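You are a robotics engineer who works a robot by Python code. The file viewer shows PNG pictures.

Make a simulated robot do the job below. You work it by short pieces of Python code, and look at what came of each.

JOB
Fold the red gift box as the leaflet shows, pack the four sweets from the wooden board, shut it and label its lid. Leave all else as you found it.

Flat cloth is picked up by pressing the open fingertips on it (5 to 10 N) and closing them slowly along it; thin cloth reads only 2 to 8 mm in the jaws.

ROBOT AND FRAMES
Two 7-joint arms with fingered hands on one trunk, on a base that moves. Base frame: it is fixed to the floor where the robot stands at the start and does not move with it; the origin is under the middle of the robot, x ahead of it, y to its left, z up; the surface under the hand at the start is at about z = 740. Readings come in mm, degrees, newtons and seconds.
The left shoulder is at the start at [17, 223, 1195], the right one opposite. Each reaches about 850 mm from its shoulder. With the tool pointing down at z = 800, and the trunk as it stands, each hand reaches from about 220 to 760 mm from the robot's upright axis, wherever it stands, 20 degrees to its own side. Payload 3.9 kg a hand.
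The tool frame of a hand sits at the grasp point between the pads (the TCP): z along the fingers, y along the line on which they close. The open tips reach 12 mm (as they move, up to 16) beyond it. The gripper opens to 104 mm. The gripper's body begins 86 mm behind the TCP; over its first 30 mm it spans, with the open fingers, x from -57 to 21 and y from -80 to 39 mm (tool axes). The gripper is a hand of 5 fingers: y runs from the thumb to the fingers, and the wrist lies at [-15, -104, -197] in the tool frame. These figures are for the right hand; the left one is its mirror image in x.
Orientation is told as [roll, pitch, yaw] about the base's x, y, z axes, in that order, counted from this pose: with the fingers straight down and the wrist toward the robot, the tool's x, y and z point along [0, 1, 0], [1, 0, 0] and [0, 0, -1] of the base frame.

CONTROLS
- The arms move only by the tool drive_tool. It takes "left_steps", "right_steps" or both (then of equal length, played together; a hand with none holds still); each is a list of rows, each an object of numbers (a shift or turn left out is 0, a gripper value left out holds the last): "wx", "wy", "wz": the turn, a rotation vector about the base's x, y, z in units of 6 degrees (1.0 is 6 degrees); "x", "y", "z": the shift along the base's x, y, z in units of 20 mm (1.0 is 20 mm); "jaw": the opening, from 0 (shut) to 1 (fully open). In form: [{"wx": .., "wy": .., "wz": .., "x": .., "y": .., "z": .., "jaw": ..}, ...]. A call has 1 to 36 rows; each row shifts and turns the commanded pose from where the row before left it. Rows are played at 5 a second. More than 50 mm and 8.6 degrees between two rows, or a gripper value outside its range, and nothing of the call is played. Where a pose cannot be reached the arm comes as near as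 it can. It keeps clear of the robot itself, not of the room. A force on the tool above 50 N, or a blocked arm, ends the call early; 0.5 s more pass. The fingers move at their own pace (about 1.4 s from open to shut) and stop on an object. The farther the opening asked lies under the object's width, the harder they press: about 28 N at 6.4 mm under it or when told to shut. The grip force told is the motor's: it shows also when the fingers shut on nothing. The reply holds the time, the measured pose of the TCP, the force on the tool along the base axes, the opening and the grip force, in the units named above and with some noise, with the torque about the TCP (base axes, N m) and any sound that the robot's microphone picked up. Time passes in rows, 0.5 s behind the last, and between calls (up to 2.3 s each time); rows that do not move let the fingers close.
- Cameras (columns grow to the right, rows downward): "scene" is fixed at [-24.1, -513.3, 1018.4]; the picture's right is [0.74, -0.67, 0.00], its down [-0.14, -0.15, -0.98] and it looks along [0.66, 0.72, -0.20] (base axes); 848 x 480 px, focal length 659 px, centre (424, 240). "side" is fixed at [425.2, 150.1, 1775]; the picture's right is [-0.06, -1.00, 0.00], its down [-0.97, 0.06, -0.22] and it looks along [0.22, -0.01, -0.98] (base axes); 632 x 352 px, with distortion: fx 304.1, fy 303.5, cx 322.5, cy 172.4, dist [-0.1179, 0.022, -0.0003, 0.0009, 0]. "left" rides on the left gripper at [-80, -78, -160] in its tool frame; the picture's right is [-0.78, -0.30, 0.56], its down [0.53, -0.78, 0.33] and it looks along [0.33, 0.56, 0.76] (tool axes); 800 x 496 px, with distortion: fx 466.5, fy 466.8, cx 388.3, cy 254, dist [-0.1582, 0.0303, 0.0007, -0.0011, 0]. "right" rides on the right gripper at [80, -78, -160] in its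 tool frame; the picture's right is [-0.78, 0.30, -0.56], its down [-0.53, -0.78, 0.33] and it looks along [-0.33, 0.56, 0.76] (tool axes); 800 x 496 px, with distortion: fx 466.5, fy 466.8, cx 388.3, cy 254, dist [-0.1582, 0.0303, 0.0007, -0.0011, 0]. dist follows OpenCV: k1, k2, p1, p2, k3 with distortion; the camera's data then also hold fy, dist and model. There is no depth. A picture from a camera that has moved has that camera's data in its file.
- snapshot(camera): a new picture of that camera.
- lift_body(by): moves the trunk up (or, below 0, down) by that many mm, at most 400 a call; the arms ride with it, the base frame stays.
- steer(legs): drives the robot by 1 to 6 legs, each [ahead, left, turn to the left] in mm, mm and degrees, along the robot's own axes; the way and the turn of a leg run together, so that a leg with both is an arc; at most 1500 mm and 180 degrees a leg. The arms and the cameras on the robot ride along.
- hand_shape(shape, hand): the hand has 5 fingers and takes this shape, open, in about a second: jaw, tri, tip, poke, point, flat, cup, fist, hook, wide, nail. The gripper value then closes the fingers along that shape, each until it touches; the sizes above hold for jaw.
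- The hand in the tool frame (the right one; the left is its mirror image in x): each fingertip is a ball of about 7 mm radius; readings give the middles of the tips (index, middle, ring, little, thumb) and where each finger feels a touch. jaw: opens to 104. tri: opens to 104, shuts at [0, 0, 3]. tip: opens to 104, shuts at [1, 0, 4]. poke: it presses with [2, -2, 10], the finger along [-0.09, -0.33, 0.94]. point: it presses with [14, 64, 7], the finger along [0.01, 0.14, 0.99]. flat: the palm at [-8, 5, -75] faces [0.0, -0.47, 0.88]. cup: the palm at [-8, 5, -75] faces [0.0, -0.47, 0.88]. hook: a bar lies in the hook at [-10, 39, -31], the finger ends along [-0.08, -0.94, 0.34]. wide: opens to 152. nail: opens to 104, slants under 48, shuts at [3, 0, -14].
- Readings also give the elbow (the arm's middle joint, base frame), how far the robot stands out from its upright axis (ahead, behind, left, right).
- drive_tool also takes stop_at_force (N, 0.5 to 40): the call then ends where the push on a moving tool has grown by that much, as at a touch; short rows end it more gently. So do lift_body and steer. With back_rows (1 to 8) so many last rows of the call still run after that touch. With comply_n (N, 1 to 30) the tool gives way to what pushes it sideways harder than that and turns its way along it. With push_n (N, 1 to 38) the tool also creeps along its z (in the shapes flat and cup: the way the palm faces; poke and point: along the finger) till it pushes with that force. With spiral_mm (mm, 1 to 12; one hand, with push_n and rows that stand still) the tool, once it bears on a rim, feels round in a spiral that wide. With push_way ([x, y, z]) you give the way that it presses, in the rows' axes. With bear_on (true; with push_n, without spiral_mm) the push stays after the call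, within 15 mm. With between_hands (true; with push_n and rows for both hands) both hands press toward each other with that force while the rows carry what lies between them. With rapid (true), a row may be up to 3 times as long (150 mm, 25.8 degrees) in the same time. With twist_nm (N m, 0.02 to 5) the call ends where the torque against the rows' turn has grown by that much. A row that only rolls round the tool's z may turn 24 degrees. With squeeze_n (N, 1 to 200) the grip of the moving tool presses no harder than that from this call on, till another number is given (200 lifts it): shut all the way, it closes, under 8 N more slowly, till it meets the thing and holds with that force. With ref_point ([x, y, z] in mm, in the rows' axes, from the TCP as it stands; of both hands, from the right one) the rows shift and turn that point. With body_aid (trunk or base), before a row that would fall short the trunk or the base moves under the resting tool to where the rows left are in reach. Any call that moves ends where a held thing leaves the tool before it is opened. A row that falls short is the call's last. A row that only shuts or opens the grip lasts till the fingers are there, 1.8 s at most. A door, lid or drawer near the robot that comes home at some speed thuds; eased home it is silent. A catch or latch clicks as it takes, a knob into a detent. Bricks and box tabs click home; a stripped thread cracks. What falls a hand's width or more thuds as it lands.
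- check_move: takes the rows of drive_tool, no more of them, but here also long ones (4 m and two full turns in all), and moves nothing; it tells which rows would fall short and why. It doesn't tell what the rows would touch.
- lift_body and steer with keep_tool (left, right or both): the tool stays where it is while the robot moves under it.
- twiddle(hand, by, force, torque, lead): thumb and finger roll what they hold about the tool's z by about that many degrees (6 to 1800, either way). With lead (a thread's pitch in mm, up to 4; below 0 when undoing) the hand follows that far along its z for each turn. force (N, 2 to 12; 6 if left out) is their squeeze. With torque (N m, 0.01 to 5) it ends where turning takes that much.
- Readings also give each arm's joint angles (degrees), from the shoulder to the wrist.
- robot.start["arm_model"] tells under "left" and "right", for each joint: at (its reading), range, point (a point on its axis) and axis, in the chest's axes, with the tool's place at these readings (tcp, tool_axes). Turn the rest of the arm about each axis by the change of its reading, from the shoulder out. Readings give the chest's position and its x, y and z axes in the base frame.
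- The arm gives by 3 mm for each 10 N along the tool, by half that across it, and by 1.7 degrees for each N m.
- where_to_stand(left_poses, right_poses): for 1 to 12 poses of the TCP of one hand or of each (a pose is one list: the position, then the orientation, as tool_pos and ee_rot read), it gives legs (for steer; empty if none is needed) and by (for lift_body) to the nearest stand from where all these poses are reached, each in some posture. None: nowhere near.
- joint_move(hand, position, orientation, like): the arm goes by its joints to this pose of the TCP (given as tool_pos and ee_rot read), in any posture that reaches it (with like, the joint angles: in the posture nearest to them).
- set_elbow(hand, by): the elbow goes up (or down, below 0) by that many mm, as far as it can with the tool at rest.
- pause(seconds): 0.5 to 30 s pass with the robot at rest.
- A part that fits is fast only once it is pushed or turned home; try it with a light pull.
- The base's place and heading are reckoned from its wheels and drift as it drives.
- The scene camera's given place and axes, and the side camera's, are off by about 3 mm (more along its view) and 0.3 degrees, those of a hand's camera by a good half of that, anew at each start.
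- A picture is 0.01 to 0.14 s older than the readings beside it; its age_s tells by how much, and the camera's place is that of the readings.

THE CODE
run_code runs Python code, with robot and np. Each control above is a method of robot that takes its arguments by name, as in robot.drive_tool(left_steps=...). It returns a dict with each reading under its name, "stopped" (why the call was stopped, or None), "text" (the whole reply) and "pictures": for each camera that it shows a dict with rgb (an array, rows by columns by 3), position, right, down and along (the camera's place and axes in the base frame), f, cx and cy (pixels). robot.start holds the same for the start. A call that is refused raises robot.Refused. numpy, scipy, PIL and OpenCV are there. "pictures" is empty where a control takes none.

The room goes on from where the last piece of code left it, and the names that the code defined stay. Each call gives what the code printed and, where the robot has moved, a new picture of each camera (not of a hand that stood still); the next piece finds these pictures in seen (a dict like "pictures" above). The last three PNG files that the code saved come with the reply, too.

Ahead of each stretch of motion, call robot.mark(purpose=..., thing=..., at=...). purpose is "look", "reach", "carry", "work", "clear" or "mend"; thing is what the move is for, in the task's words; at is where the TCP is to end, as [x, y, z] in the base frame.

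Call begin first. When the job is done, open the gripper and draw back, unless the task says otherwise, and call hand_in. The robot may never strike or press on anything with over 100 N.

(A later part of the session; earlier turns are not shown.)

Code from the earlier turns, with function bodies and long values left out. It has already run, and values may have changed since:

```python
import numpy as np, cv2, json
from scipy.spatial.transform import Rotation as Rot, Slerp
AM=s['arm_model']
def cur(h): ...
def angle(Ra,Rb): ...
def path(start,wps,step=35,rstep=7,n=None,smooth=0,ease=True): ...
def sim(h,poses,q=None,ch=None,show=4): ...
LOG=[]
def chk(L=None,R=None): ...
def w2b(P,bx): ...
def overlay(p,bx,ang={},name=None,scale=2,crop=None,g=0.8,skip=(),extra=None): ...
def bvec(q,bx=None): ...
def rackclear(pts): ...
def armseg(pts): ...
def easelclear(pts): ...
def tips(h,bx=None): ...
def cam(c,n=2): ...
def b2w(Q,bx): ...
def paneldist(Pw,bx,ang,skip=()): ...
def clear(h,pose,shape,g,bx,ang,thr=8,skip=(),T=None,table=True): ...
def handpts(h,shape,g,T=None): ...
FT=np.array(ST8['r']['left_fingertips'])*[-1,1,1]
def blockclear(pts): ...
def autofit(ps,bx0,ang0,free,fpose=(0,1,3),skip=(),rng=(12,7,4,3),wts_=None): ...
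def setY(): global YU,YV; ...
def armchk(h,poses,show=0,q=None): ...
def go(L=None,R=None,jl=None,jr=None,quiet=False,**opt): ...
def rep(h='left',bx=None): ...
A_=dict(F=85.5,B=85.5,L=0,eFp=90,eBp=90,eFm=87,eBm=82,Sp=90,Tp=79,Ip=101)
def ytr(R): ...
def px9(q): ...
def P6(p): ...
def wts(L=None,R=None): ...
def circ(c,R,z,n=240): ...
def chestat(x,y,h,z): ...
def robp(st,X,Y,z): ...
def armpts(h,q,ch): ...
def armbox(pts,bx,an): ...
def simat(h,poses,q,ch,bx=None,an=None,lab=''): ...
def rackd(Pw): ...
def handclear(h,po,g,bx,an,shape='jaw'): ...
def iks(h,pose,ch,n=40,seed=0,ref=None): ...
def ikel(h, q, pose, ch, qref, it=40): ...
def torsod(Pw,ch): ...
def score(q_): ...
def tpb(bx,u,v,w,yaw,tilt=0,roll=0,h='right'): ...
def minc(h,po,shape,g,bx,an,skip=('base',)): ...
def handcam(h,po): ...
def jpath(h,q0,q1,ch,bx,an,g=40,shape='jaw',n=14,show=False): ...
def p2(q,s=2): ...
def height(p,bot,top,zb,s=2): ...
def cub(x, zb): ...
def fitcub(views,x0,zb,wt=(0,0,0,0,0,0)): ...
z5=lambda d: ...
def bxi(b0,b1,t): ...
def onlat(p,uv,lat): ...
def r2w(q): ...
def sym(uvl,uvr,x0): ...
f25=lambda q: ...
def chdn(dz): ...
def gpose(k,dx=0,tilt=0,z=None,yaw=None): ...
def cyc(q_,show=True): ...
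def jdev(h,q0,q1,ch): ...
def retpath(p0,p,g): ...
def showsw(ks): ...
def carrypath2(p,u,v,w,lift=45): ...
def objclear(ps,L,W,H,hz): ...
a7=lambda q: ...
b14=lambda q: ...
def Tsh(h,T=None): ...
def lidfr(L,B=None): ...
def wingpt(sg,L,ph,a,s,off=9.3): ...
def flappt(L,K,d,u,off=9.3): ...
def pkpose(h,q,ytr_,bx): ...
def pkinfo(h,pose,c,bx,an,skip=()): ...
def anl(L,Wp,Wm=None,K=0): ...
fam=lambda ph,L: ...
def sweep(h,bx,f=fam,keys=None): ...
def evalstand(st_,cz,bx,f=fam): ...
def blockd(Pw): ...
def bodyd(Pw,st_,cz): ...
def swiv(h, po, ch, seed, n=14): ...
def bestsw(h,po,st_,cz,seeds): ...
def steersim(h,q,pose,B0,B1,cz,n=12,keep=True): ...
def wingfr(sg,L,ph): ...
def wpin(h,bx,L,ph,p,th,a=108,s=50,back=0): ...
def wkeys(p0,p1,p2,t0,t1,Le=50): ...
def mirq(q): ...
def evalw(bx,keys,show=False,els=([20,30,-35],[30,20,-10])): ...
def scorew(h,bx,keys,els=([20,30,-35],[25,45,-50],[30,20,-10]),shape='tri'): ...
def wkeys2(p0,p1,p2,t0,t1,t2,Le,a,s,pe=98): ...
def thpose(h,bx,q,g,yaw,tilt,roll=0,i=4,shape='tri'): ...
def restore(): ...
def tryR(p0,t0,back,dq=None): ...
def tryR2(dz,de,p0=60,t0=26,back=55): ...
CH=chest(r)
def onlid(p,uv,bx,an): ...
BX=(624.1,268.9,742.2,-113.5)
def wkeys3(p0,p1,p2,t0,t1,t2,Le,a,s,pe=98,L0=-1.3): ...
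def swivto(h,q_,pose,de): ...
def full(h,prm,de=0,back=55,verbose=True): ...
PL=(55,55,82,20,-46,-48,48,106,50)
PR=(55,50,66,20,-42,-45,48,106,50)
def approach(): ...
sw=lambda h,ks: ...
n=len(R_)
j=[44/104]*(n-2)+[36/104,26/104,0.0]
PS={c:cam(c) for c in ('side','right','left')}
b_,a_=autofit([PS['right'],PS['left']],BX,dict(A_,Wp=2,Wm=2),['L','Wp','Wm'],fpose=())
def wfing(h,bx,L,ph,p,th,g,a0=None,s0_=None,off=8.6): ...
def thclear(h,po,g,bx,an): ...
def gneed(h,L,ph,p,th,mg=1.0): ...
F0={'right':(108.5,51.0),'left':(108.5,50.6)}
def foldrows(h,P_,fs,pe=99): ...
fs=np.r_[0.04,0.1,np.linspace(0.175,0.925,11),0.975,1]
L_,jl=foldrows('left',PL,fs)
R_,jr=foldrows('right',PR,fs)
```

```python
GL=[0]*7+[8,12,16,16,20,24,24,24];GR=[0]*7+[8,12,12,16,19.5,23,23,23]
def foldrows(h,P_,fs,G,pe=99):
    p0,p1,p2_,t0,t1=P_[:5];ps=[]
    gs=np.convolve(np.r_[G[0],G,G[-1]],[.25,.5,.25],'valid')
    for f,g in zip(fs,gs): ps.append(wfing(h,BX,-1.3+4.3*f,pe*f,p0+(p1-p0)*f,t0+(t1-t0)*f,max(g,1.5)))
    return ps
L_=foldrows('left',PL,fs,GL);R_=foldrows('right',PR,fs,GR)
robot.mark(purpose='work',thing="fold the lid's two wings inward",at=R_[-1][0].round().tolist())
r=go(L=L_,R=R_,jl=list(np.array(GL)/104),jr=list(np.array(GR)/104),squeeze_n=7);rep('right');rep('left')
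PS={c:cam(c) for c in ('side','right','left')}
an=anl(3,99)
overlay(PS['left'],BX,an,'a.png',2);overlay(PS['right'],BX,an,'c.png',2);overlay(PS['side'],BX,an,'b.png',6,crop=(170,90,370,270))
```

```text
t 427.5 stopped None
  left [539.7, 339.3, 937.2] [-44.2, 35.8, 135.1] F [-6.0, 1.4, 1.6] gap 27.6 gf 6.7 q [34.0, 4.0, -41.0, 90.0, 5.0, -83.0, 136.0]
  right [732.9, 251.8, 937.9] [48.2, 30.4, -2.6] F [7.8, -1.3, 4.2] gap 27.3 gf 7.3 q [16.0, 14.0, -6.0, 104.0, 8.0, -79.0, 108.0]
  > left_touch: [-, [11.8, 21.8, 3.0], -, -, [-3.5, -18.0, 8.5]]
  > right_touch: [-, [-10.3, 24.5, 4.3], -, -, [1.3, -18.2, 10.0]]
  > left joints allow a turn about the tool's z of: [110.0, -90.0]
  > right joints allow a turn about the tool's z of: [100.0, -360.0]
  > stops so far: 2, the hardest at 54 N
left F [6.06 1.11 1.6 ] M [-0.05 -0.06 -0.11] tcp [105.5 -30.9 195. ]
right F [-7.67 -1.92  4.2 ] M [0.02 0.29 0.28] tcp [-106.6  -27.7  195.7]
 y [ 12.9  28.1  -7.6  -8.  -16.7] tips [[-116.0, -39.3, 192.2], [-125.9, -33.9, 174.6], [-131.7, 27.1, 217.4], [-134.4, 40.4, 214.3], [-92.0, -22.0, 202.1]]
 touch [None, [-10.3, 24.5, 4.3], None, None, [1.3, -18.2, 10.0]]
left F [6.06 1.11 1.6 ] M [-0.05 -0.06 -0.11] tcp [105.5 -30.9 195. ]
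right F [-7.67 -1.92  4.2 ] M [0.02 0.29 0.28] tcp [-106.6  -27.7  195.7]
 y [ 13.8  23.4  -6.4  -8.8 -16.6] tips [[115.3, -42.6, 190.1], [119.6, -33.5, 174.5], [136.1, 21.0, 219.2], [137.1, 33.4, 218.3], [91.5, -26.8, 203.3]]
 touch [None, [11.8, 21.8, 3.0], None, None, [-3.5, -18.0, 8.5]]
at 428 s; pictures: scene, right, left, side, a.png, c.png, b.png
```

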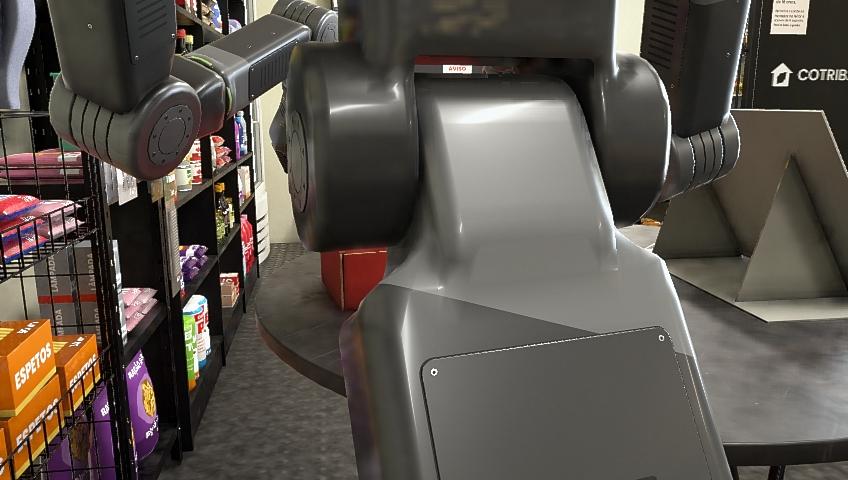

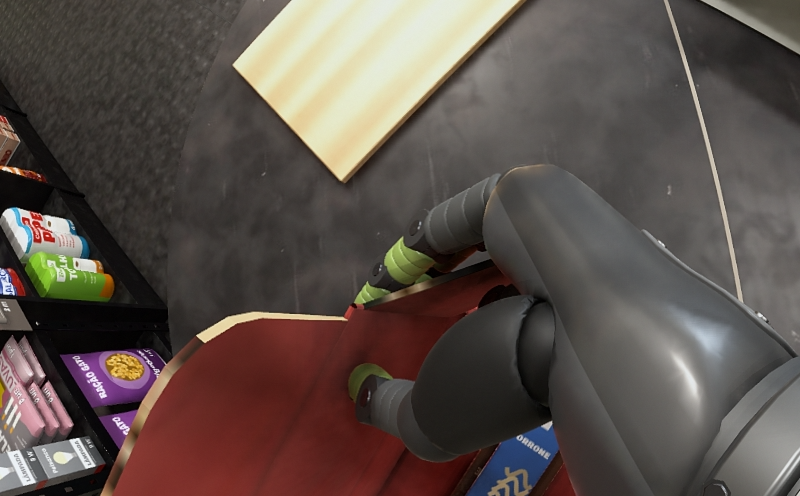

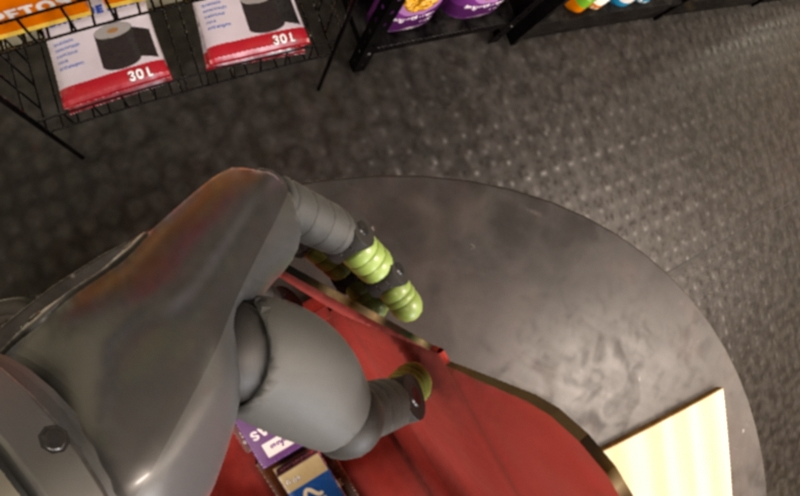

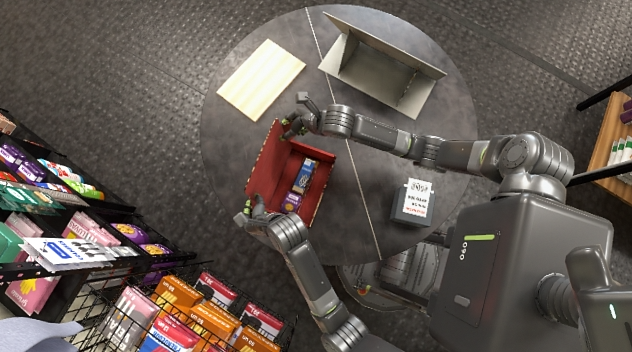

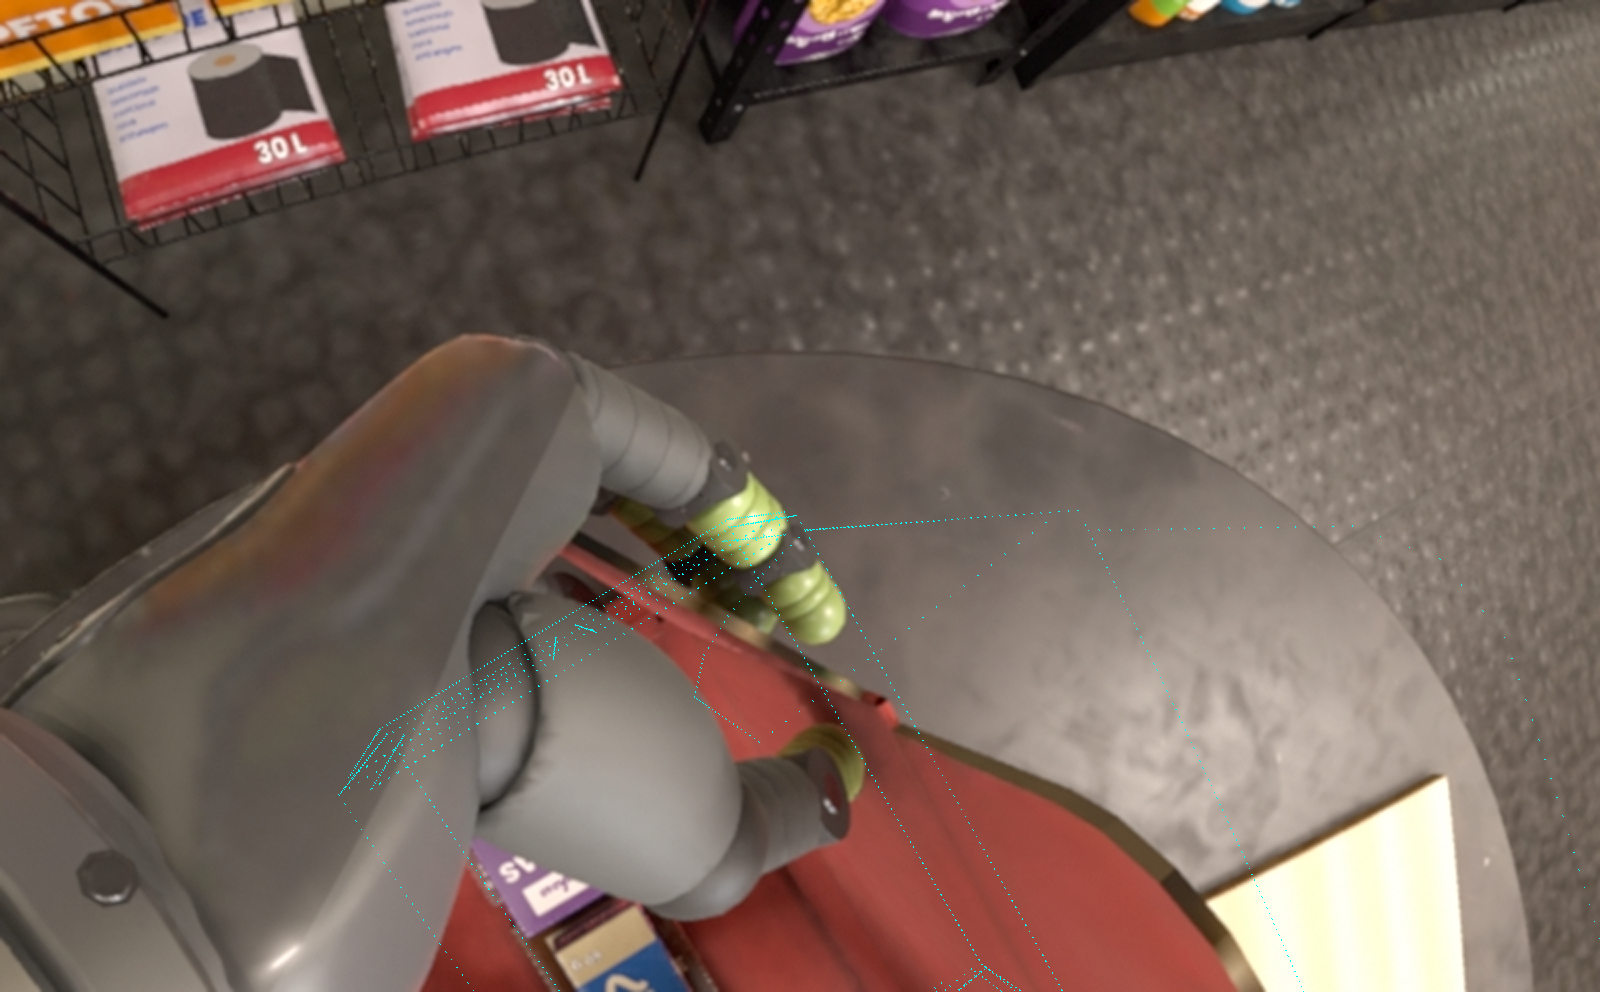

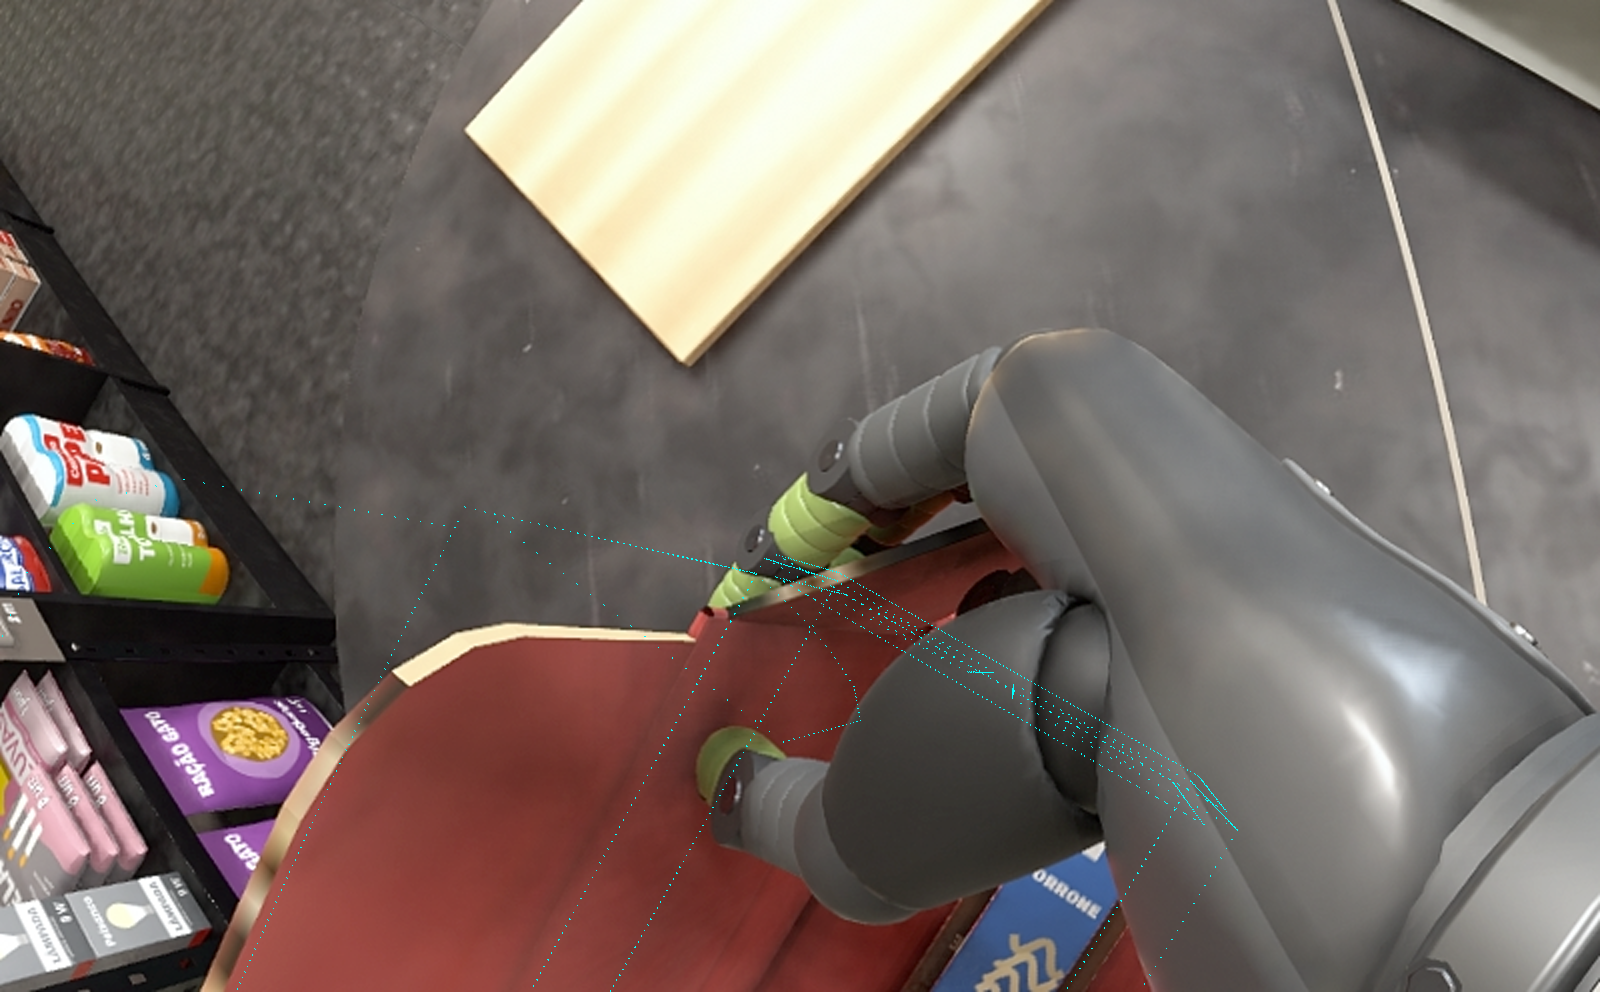

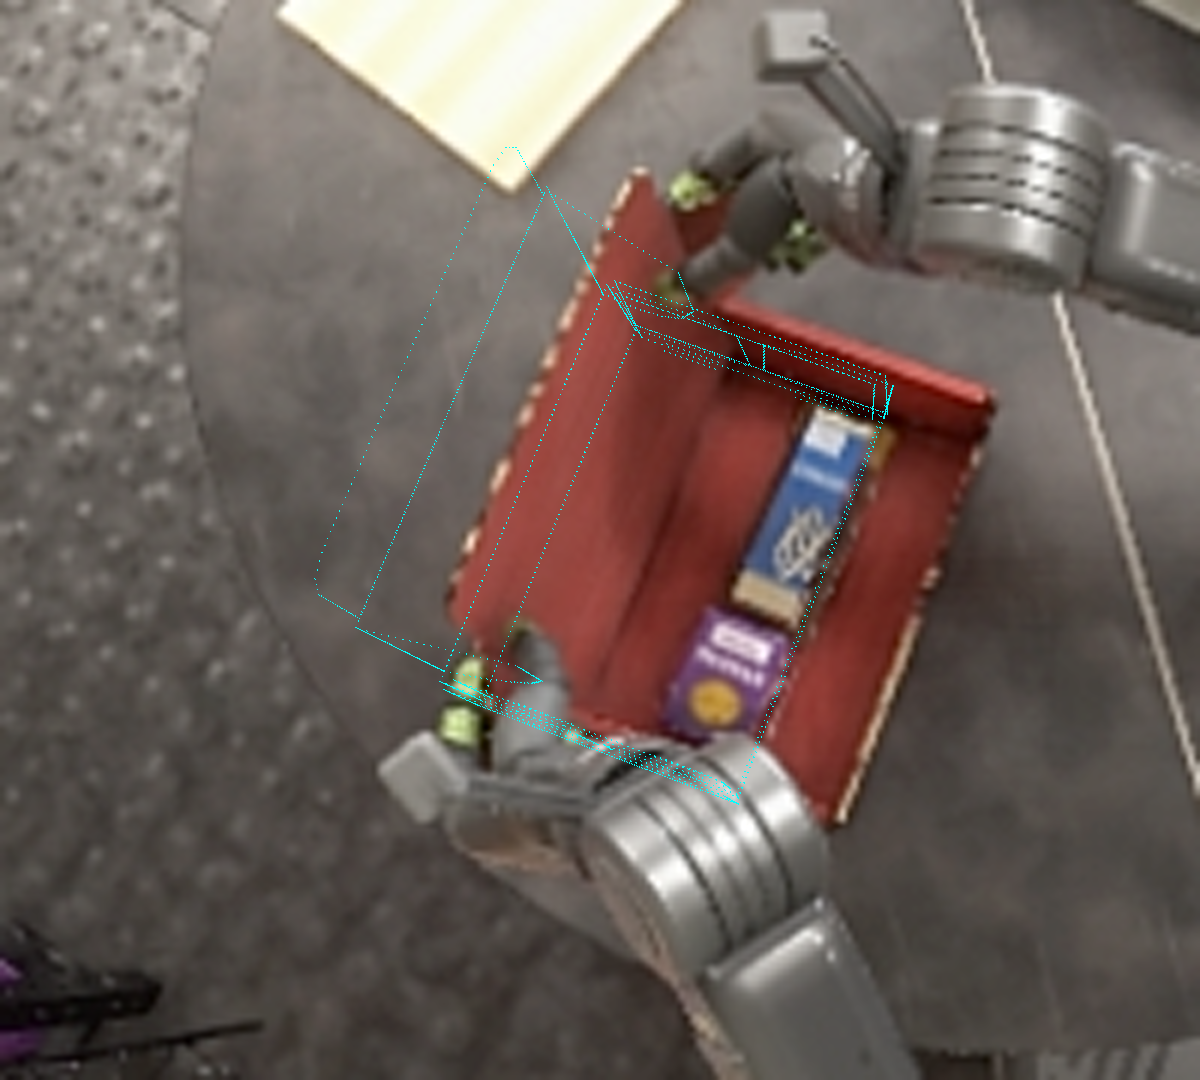

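```python
b0=tuple(b2w([0,55,0],BX)[:2])+(742.2,-113.5)
b2,a2=autofit([PS['side']],b0,anl(3,45),['L'])
b_,a_=autofit([PS['side'],PS['right'],PS['left']],b2,dict(a2,Wp=45,Wm=45),['L','Wp','Wm','K'])
overlay(PS['left'],b_,a_,'a.png',2);overlay(PS['right'],b_,a_,'c.png',2);overlay(PS['side'],b_,a_,'b.png',6,crop=(170,90,370,270))
for h in ('left','right'):
    sg=1 if h=='left' else -1;O,e,t,m=wingfr(sg,a_['L'],a_['Wp' if sg>0 else 'Wm']);T=tips(h,b_)-O;print(h,'a,s,off',np.c_[T@e,T@t,T@m].round(1).tolist());H,e,n=lidfr(a_['L']);print('   off lid',((tips(h,b_)-H)@n).round(1),tips(h,b_)[:,0])
```

```text
pose [ 606.9  216.3  742.2 -114.4    0.     0. ] {'L': 4.0} sd [0.6 0.6 0.3 0.3] n [176] med 0.31
pose [ 607.7  216.1  742.2 -114.4    0.     0. ] {'L': 1.6, 'Wp': 39.5, 'Wm': 40.7, 'K': 6.2} sd [0.5 0.5 0.3 0.3 3.7 6.8 1. ] n [182, 10, 28] med 0.51
left a,s,off [[112.6, 3.2, 13.5], [96.7, 11.8, 9.3], [139.6, 59.6, -24.1], [138.3, 68.0, -33.2], [125.3, -5.4, -14.1]]
   off lid [-8.4  0.3 56.5 68.9  7.4] [123.  127.  142.7 143.4  98.9]
right a,s,off [[114.7, -8.4, 4.3], [96.9, 2.1, 7.2], [137.7, 47.9, -35.5], [134.2, 58.7, -43.5], [124.0, -14.7, -24.8]]
   off lid [-8.7 -4.1 58.2 71.3  9.2] [-108.4 -118.3 -125.2 -128.1  -84.7]
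at 428 s; pictures: a.png, c.png, b.png
```

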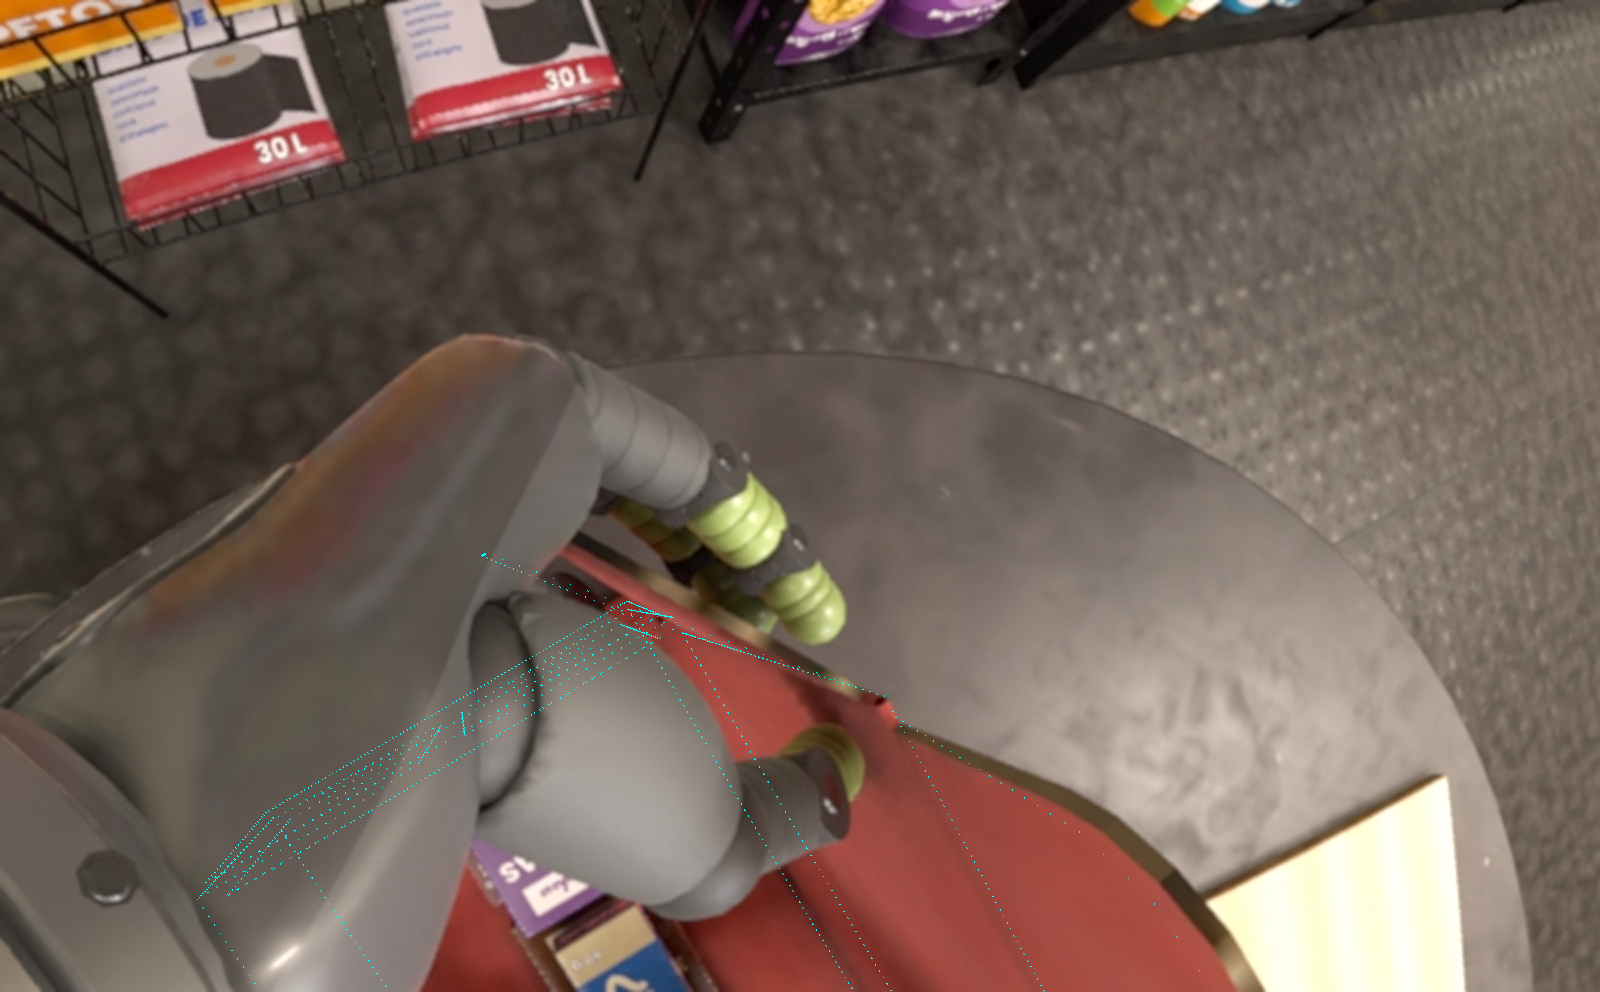

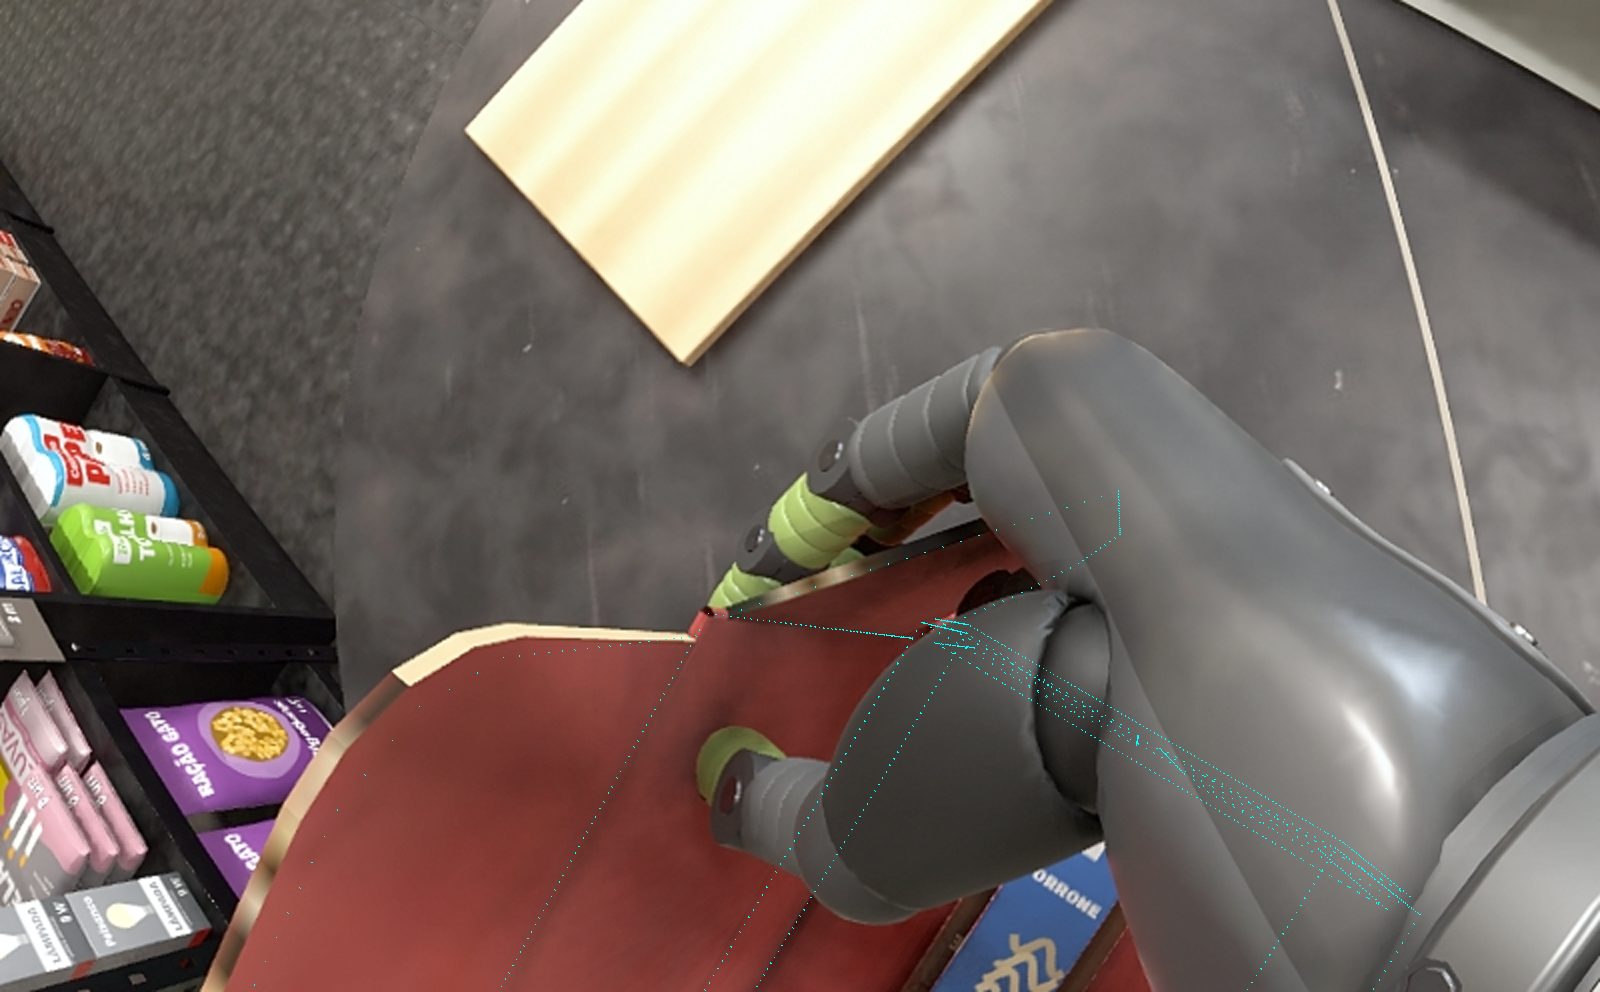

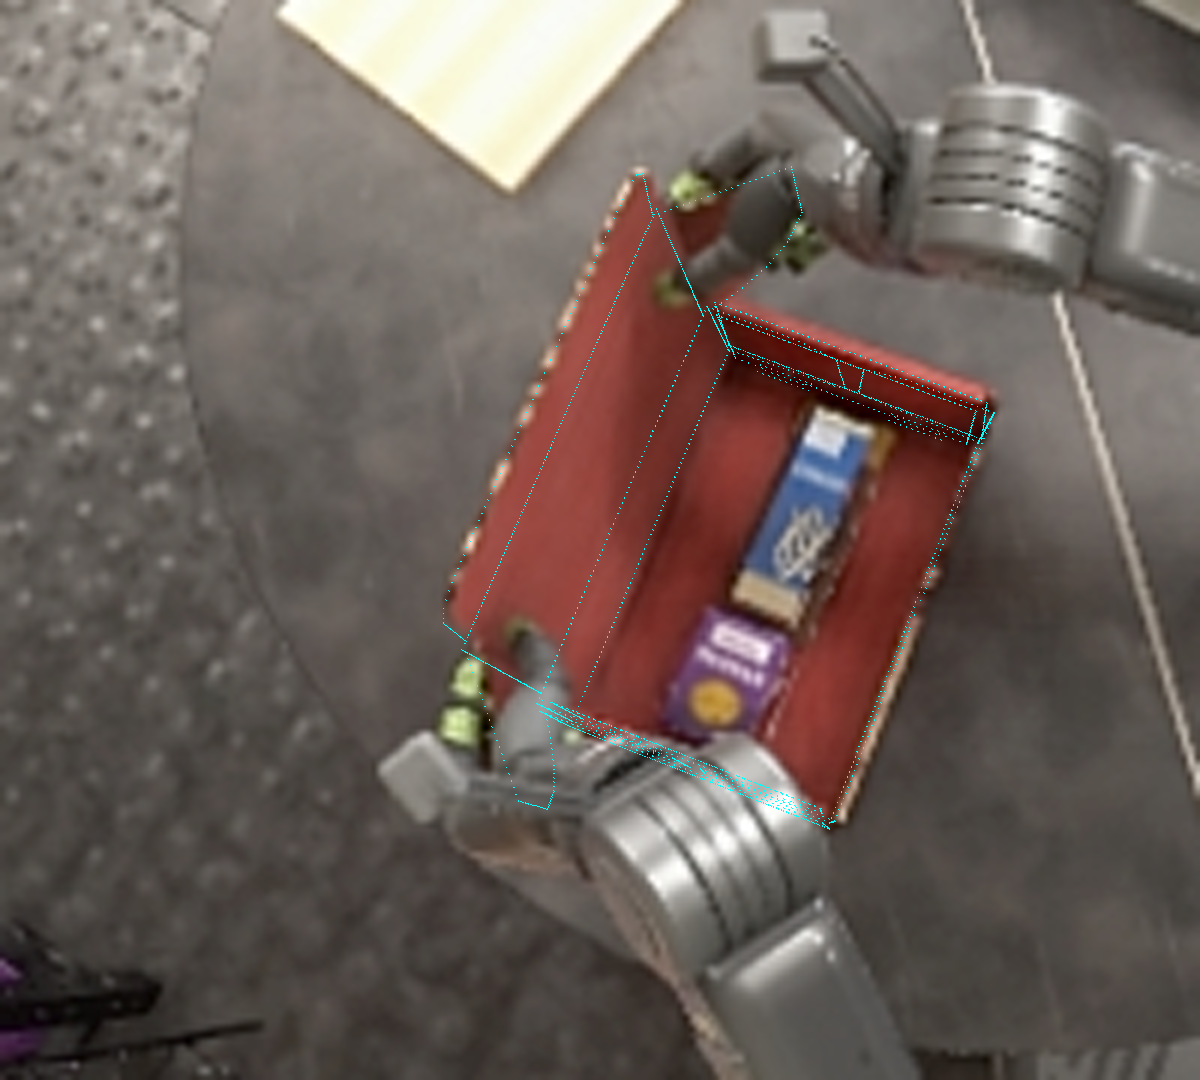

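```python
print(FT);NP=np.array([0,-0.47,0.88]);NP/=np.linalg.norm(NP);FD=np.array([0,NP[2],-NP[1]])
print('along',((FT-[-8,5,-75])@FD).round(1),'normal',((FT-[-8,5,-75])@NP).round(1))
print(len(LOG),type(LOG[0]))
for i,x in enumerate(LOG):
    rr=x if isinstance(x,dict) else None
    if rr and 'flat' in (rr.get('left_shape'),rr.get('right_shape')):
        h='left' if rr['left_shape']=='flat' else 'right';print(i,rr['time'],h,rr[h+'_fingertips'],rr.get(h+'_touch'),rr[h+'_wrist_force'],rr[h+'_finger_gap'])
import os;print(sorted(os.listdir('/workdir/runs/start0'))[-30:],len(os.listdir('/workdir/runs/start0')))
```

```text
[[ 12.2  95.9 -23.8]
 [-10.8 106.2 -18.4]
 [-32.5  97.7 -24.5]
 [-55.3  76.3 -36. ]
 [ 41.3  57.2 -47.5]]
along [104.3 115.9 105.6  81.3  59. ] normal [ 2.3  2.2  0.9  0.8 -0.3]
162 <class 'dict'>
27 76.7 left [[-10.1, 91.9, -20.0], [10.6, 100.5, -12.9], [32.3, 93.0, -19.0], [55.7, 68.7, -28.9], [-46.9, 54.1, -47.4]] None [-0.4, 0.7, 0.3] 96.0
28 77.6 left [[-12.2, 95.9, -23.8], [10.8, 106.2, -18.4], [32.5, 97.7, -24.5], [55.3, 76.3, -36.0], [-41.3, 57.2, -47.5]] None [-0.2, 0.5, -1.1] 0.0
29 79.1 left [[-12.2, 95.9, -23.8], [10.8, 106.2, -18.4], [32.5, 97.7, -24.5], [55.3, 76.3, -36.0], [-41.3, 57.2, -47.5]] None [-0.6, -0.5, -0.4] 0.0
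30 80.5 left [[-12.2, 95.9, -23.8], [10.8, 106.2, -18.4], [32.5, 97.7, -24.5], [55.3, 76.3, -36.0], [-41.3, 57.2, -47.5]] None [0.5, 0.5, -0.5] 0.0
31 84.8 left [[-12.4, 97.3, -25.9], [10.8, 106.2, -18.4], [32.5, 97.7, -24.5], [55.3, 76.3, -36.0], [-41.3, 57.2, -47.5]] [[-14.8, 98.3, -20.7], None, None, None, None] [-0.6, 0.3, 0.5] 0.0
32 87.0 left [[-12.0, 95.9, -24.9], [10.3, 105.6, -20.0], [32.5, 97.7, -24.5], [55.3, 76.3, -36.0], [-39.4, 57.4, -47.6]] [[-14.0, 95.8, -20.6], None, None, None, None] [0.0, -0.8, 4.9] 96.1
33 89.5 left [[-10.6, 95.7, -23.6], [10.3, 105.6, -20.0], [32.5, 97.7, -24.5], [55.3, 76.3, -36.0], [-39.4, 57.4, -47.6]] None [-0.4, -0.5, -0.3] 0.0
34 90.9 left [[-10.6, 95.7, -23.6], [10.3, 105.6, -20.0], [32.5, 97.7, -24.5], [55.3, 76.3, -36.0], [-39.4, 57.4, -47.6]] None [-0.2, -0.2, 0.3] 0.0
35 94.9 left [[-10.6, 95.7, -23.6], [10.3, 105.6, -20.0], [32.5, 97.7, -24.5], [55.3, 76.3, -36.0], [-39.4, 57.4, -47.6]] None [-0.6, 0.1, 0.0] 0.0
['.link', '.mark', '.new', '.shown', 'a.png', 'b.png', 'c.png', 'l.png', 'leaf.png', 'now.json', 'o_floor.png', 'o_side.png', 'pics', 'printed.txt', 'r.png', 's.png', 'sc.png', 'scene.png', 'side.png', 'side_full.png'] 20
at 428 s; pictures: none, as the robot has not moved
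```

```python
BX=tuple(b_[:4]);setY();U=bvec([1,0,0]);V=bvec([0,1,0]);A_['L']=2;AN=anl(2,40)
def off(h,ph=30,p=50,d=95):
    sg=1 if h=='left' else -1;O,e,t,m=wingfr(sg,2,ph);c=cur(h);dv=bvec(t*np.cos(np.radians(p))+e*np.sin(np.radians(p)));Rn=wpin(h,BX,2,0,62,36)[1]
    c1=(c[0]+bvec([sg*2,0,0.5]),c[1])
    return [c1,(c1[0]+dv*4,c[1])]+path((c1[0]+dv*4,c[1]),[(c1[0]+dv*d*0.55,Slerp([0,1],Rot.from_matrix([c[1],Rn]))(0.3).as_matrix()),(c1[0]+dv*d,Rn)],n=7)
L_,R_=off('left'),off('right')
for h,X in (('left',L_),('right',R_)):
    for ph in (20,40): print(h,ph,[(clear(h,p,'tri',56,BX,anl(2,ph),thr=40)+[(40,)])[0] for p in X])
    armchk(h,X)
    print('  flat',clear(h,X[-1],'flat',104,BX,anl(2,30),thr=40)[:3])
chk(L_,R_)
```

```text
left 20 [(-7, 'f1', 'Wp'), (-6, 'f1', 'Wp'), (2, 'f1', 'Wp'), (8, 'f1', 'Wp'), (20, 'f1', 'Wp'), (34, 'f1', 'Wp'), (40,), (40,), (40,)]
left 40 [(-9, 'f2', 'Wp'), (-10, 'f2', 'Wp'), (-9, 'f2', 'Wp'), (18, 'f2', 'Wp'), (30, 'th', 'Wp'), (32, 'th', 'Wp'), (34, 'th', 'Wp'), (36, 'th', 'Wp'), (38, 'th', 'Wp')]
left err 0.1 rack 153 easel 621 block 374 qend [ 42.  33. -66. 112. -15. -62. 100.] elbow [ 208.  385. 1063.]
  flat []
right 20 [(-10, 'f1', 'Wm'), (-10, 'f1', 'Wm'), (-6, 'f1', 'Wm'), (5, 'f1', 'Wm'), (17, 'f1', 'Wm'), (30, 'f1', 'Wm'), (40,), (40,), (40,)]
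right 40 [(-6, 'f2', 'Wm'), (-7, 'f2', 'Wm'), (-9, 'f2', 'Wm'), (9, 'f3', 'Wm'), (27, 'f1', 'Wm'), (36, 'th', 'Wm'), (37, 'th', 'Wm'), (38, 'th', 'Wm'), (39, 'th', 'Wm')]
right err 0.0 rack 681 easel 116 block 141 qend [  4.  48. -14. 117.   9. -37.  70.] elbow [  46. -460. 1047.]
  flat []
check: every row is in reach
left fingertips at the last pose, as now bent (base frame): [[486.0, 345.0, 1021.0], [475.0, 360.0, 1018.0], [421.0, 316.0, 1041.0], [409.0, 317.0, 1039.0], [476.0, 322.0, 1002.0]]
right fingertips at the last pose, as now bent (base frame): [[772.0, 215.0, 1020.0], [793.0, 220.0, 1019.0], [794.0, 148.0, 1039.0], [803.0, 139.0, 1039.0], [763.0, 192.0, 1001.0]]
at 428 s; pictures: scene, side
```

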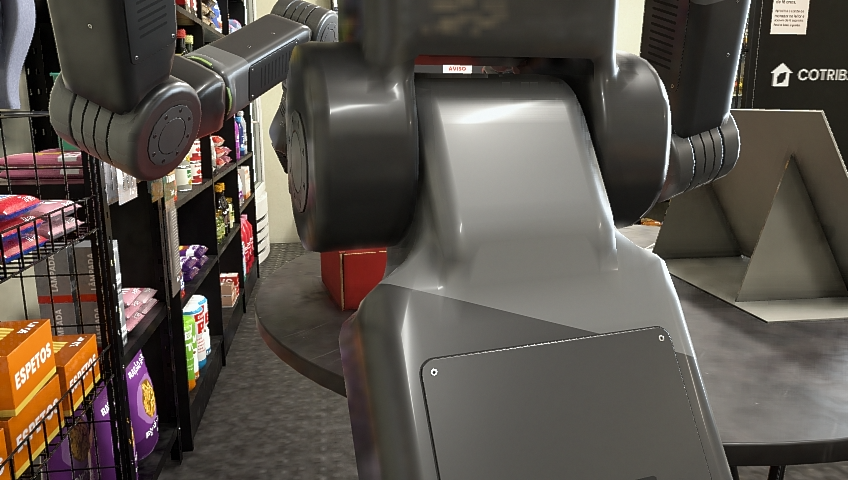

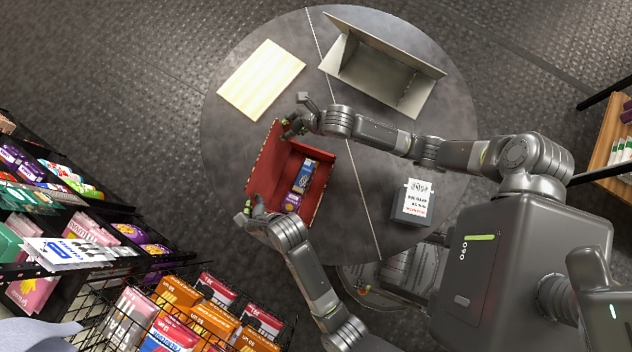

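```python
L_,R_=off('left',32,58,88),off('right',32,58,88)
robot.mark(purpose='mend',thing="the lid's wings (fingers slipped to the creases): let go",at=R_[-1][0].round().tolist())
j=[42/104,56/104]+[70/104]*(len(L_)-2)
r=go(L=L_,R=R_,jl=j,jr=j,squeeze_n=200);rep('right')
PS={c:cam(c) for c in ('side','right','left')}
b_,a_=autofit([PS['side']],BX,anl(2,25),['L','Wp','Wm'])
b_,a_=autofit([PS['side'],PS['right'],PS['left']],b_,a_,['L','Wp','Wm','K'])
overlay(PS['left'],b_,a_,'a.png',2);overlay(PS['right'],b_,a_,'c.png',2);overlay(PS['side'],b_,a_,'b.png',6,crop=(170,90,370,270))
```

```text
Traceback (most recent call last):
  File "code315", line 4, in <module>
    r=go(L=L_,R=R_,jl=j,jr=j,squeeze_n=200);rep('right')
  File "code76", line 10, in go
    r=robot.drive_tool(**mk(L,R,jl,jr),**opt);took(r,[h for h,x in (('left',L),('right',R)) if x],quiet)
Refused: row 4 steps farther than a row can; nothing moved
at 428 s; pictures: scene, side
```

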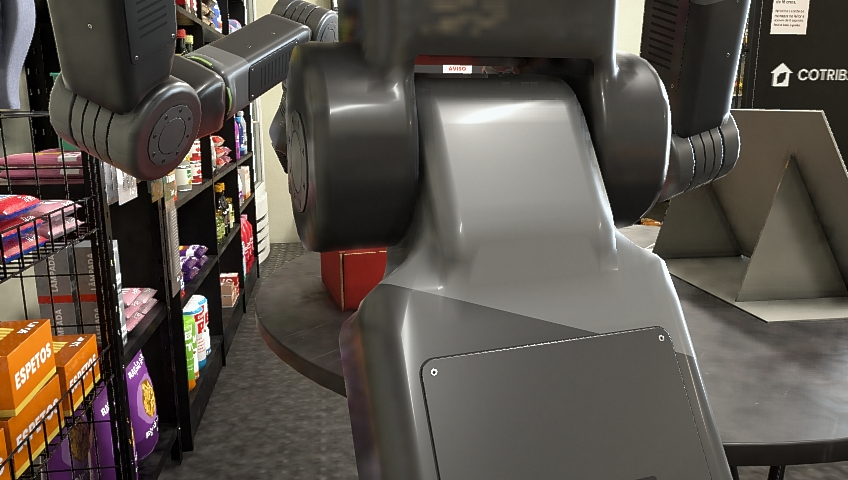

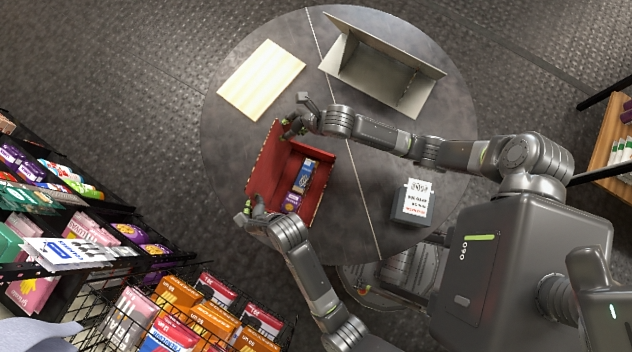

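```python
def flatR(h,f,n,bx=None):
    """f: way the fingers point, n: way the palm faces (box axes)"""
    f=bvec(f,bx);f/=np.linalg.norm(f);n=bvec(n,bx);n=n-f*(n@f);n/=np.linalg.norm(n)
    y=FD[1]*f+NP[1]*n;z=FD[2]*f+NP[2]*n;return np.c_[np.cross(y,z),y,z]
def ftip(h,i=1): return FT[i]*([1,1,1] if h=='right' else [-1,1,1])
def clapR(h,psi,gam,ro=0,bx=None):
    sg=1 if h=='left' else -1;p,g_,r_=np.radians([psi,gam,ro])
    n=np.array([-sg*np.cos(p),np.sin(p),0]);f=np.array([-sg*np.sin(p)*np.cos(g_),-np.cos(p)*np.cos(g_),-np.sin(g_)])
    b=np.cross(f,n);b*=np.sign(-b[2]);return flatR(h,f,n*np.cos(r_)+b*np.sin(r_),bx)
def clapP(h,L,ph,psi,gam,ro=0,a=108,s=55,off=8.8,i=1,bx=None):
    sg=1 if h=='left' else -1;O,e,t,m=wingfr(sg,L,ph);R=clapR(h,psi,gam,ro,bx);return (b2w(O+a*e+s*t+off*m,bx or BX)-R@ftip(h,i),R)
def palmR(h,yaw,pitch,bx=None):
    sg=1 if h=='left' else -1;y_,p=np.radians([yaw,pitch])   # yaw>0: fingers point inward; pitch>0: fingers point down
    f=np.array([-sg*np.sin(y_)*np.cos(p),-np.cos(y_)*np.cos(p),-np.sin(p)]);return flatR(h,f,[0,0,-1.],bx)
def armrep(h,ps,q=None,lab=''):
    o=sim(h,ps,q=q,ch=CH,show=0);rg=np.array(AM[h]['range'])
    print(lab,h,'err',round(max(x[1] for x in o)),'margin',round(min(np.minimum(x[0]-rg[:,0],rg[:,1]-x[0]).min() for x in o)),'|q6|',round(min(abs(x[0][5]) for x in o)),'easel',round(min(easelclear(x[3]) for x in o)),'rack',round(min(rackclear(x[3]) for x in o)),'block',round(min(blockclear(x[3]) for x in o)),'torso',round(min(torsod(armseg(x[3])[8:],CH).min() for x in o)),'q',o[-1][0].round(),'elb',o[-1][3][3].round())
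    return o
for psi,gam,ro,g2 in ((28,45,0,40),(28,35,0,35),(28,35,20,35),(20,30,20,30),(35,45,20,40)):
    print(psi,gam,ro,g2)
    for h in ('left','right'):
        ks=[clapP(h,2,25,psi,gam,ro,off=30),clapP(h,2,60,psi,gam,ro),clapP(h,2,98,psi,gam,ro),clapP(h,28,98,psi,gam,ro),clapP(h,55,98,psi,g2,ro)]
        c=cur(h);o=armrep(h,path(c,[(c[0]+[0,0,70],c[1])]+ks,step=25),lab='  ')
    print('    ',round(angle(cur('right')[1],ks[0][1])),[clear('right',k,'flat',104,BX,anl(L,ph,K=60),thr=12)[:3] for k,(L,ph) in zip(ks[2:],((2,98),(28,98),(55,98)))])
for yaw in (0,15):
  for pit in (0,15):
    R=palmR('right',yaw,pit);c=cur('right');ks=[(b2w(flappt(2,kk,66,-10)[0],BX)-R@ftip('right'),R) for kk in (30,60,90,130)]
    armrep('right',path(c,[(c[0]+[0,0,70],c[1]),(b2w([-10,-100,330],BX)-R@ftip('right'),R)]+ks,step=25),lab='flap %d %d'%(yaw,pit));print(round(angle(c[1],R)))
```

```text
28 45 0 40
   left err 0 margin 23 |q6| 51 easel 622 rack 177 block 351 torso 89 q [  6.  24. -37. 113.  44. -51.  85.] elb [ 21.  14. 971.]
   right err 0 margin 25 |q6| 77 easel 143 rack 681 block 143 torso 130 q [-12.  19.  16. 111.  70. -77.  46.] elb [ 616. -327.  965.]
     52 [[(-4, 'f0', 'Wm'), (1, 'f1', 'Wm'), (5, 'th', 'K')], [(-6, 'f0', 'Wm'), (1, 'f1', 'Wm'), (5, 'th', 'K')], [(-5, 'f0', 'Wm'), (1, 'f1', 'Wm'), (3, 'th', 'L')]]
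28 35 0 35
   left err 0 margin 23 |q6| 41 easel 622 rack 169 block 340 torso 89 q [  6.  28. -40. 112.  44. -41.  83.] elb [  2.  15. 978.]
   right err 0 margin 25 |q6| 71 easel 131 rack 681 block 143 torso 130 q [-15.  20.  15. 109.  76. -71.  39.] elb [ 617. -344.  970.]
     55 [[(-1, 'f0', 'Wm'), (1, 'f1', 'Wm')], [(-3, 'f0', 'Wm'), (1, 'f1', 'Wm'), (9, 'th', 'K')], [(-4, 'f0', 'Wm'), (1, 'f1', 'Wm'), (3, 'f2', 'Sm')]]
28 35 20 35
   left err 0 margin 23 |q6| 48 easel 622 rack 158 block 347 torso 89 q [ 12.  30. -47. 113.  41. -48.  75.] elb [  1.  48. 991.]
   right err 0 margin 25 |q6| 69 easel 115 rack 681 block 143 torso 130 q [-15.  28.   9. 111.  71. -69.  30.] elb [ 656. -353.  988.]
     65 [[(-6, 'f0', 'Wm'), (0, 'f1', 'Wm')], [(-8, 'f0', 'Wm'), (-5, 'th', 'K'), (1, 'f1', 'Wm')], [(-7, 'f0', 'Wm'), (0, 'f1', 'Wm'), (1, 'th', 'K')]]
20 30 20 30
   left err 0 margin 23 |q6| 41 easel 622 rack 168 block 309 torso 89 q [  8.  29. -49. 114.  22. -41.  89.] elb [  1.  25. 982.]
   right err 0 margin 25 |q6| 55 easel 119 rack 681 block 143 torso 130 q [-21.  27.   7. 114.  69. -55.  32.] elb [ 639. -380.  992.]
     58 [[(-5, 'f0', 'Wm'), (1, 'f1', 'Wm')], [(-8, 'f0', 'Wm'), (-7, 'th', 'K'), (1, 'f1', 'Wm')], [(-7, 'f0', 'Wm'), (1, 'f1', 'Wm'), (1, 'th', 'K')]]
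35 45 20 40
   left err 0 margin 23 |q6| 59 easel 622 rack 158 block 377 torso 89 q [ 15.  28. -42. 110.  52. -59.  64.] elb [ 17.  58. 989.]
   right err 0 margin 20 |q6| 81 easel 121 rack 681 block 143 torso 130 q [ -8.  29.   9. 108.  71. -81.  29.] elb [ 671. -322.  984.]
     71 [[(-6, 'f0', 'Wm'), (1, 'f1', 'Wm'), (4, 'th', 'K')], [(-7, 'f0', 'Wm'), (-2, 'th', 'K'), (1, 'f1', 'Wm')], [(-8, 'f0', 'Wm'), (0, 'th', 'K'), (1, 'f1', 'Wm')]]
flap 0 0 right err 0 margin 16 |q6| 70 easel 141 rack 587 block 143 torso 89 q [ 13.  34. -59. 118. -34. -70.  76.] elb [ 716. -241.  999.]
98
flap 0 15 right err 0 margin 12 |q6| 81 easel 140 rack 586 block 143 torso 114 q [ 20.  35. -56. 125.  -9. -83.  66.] elb [ 729. -209. 1011.]
96
flap 15 0 right err 0 margin 14 |q6| 45 easel 106 rack 654 block 143 torso 122 q [  3.  41. -44. 120. -23. -45.  62.] elb [ 730. -296. 1015.]
108
flap 15 15 right err 0 margin 10 |q6| 64 easel 107 rack 646 block 143 torso 130 q [ 12.  42. -44. 126.   3. -64.  49.] elb [ 751. -259. 1028.]
107
at 428 s; pictures: none, as the robot has not moved
```

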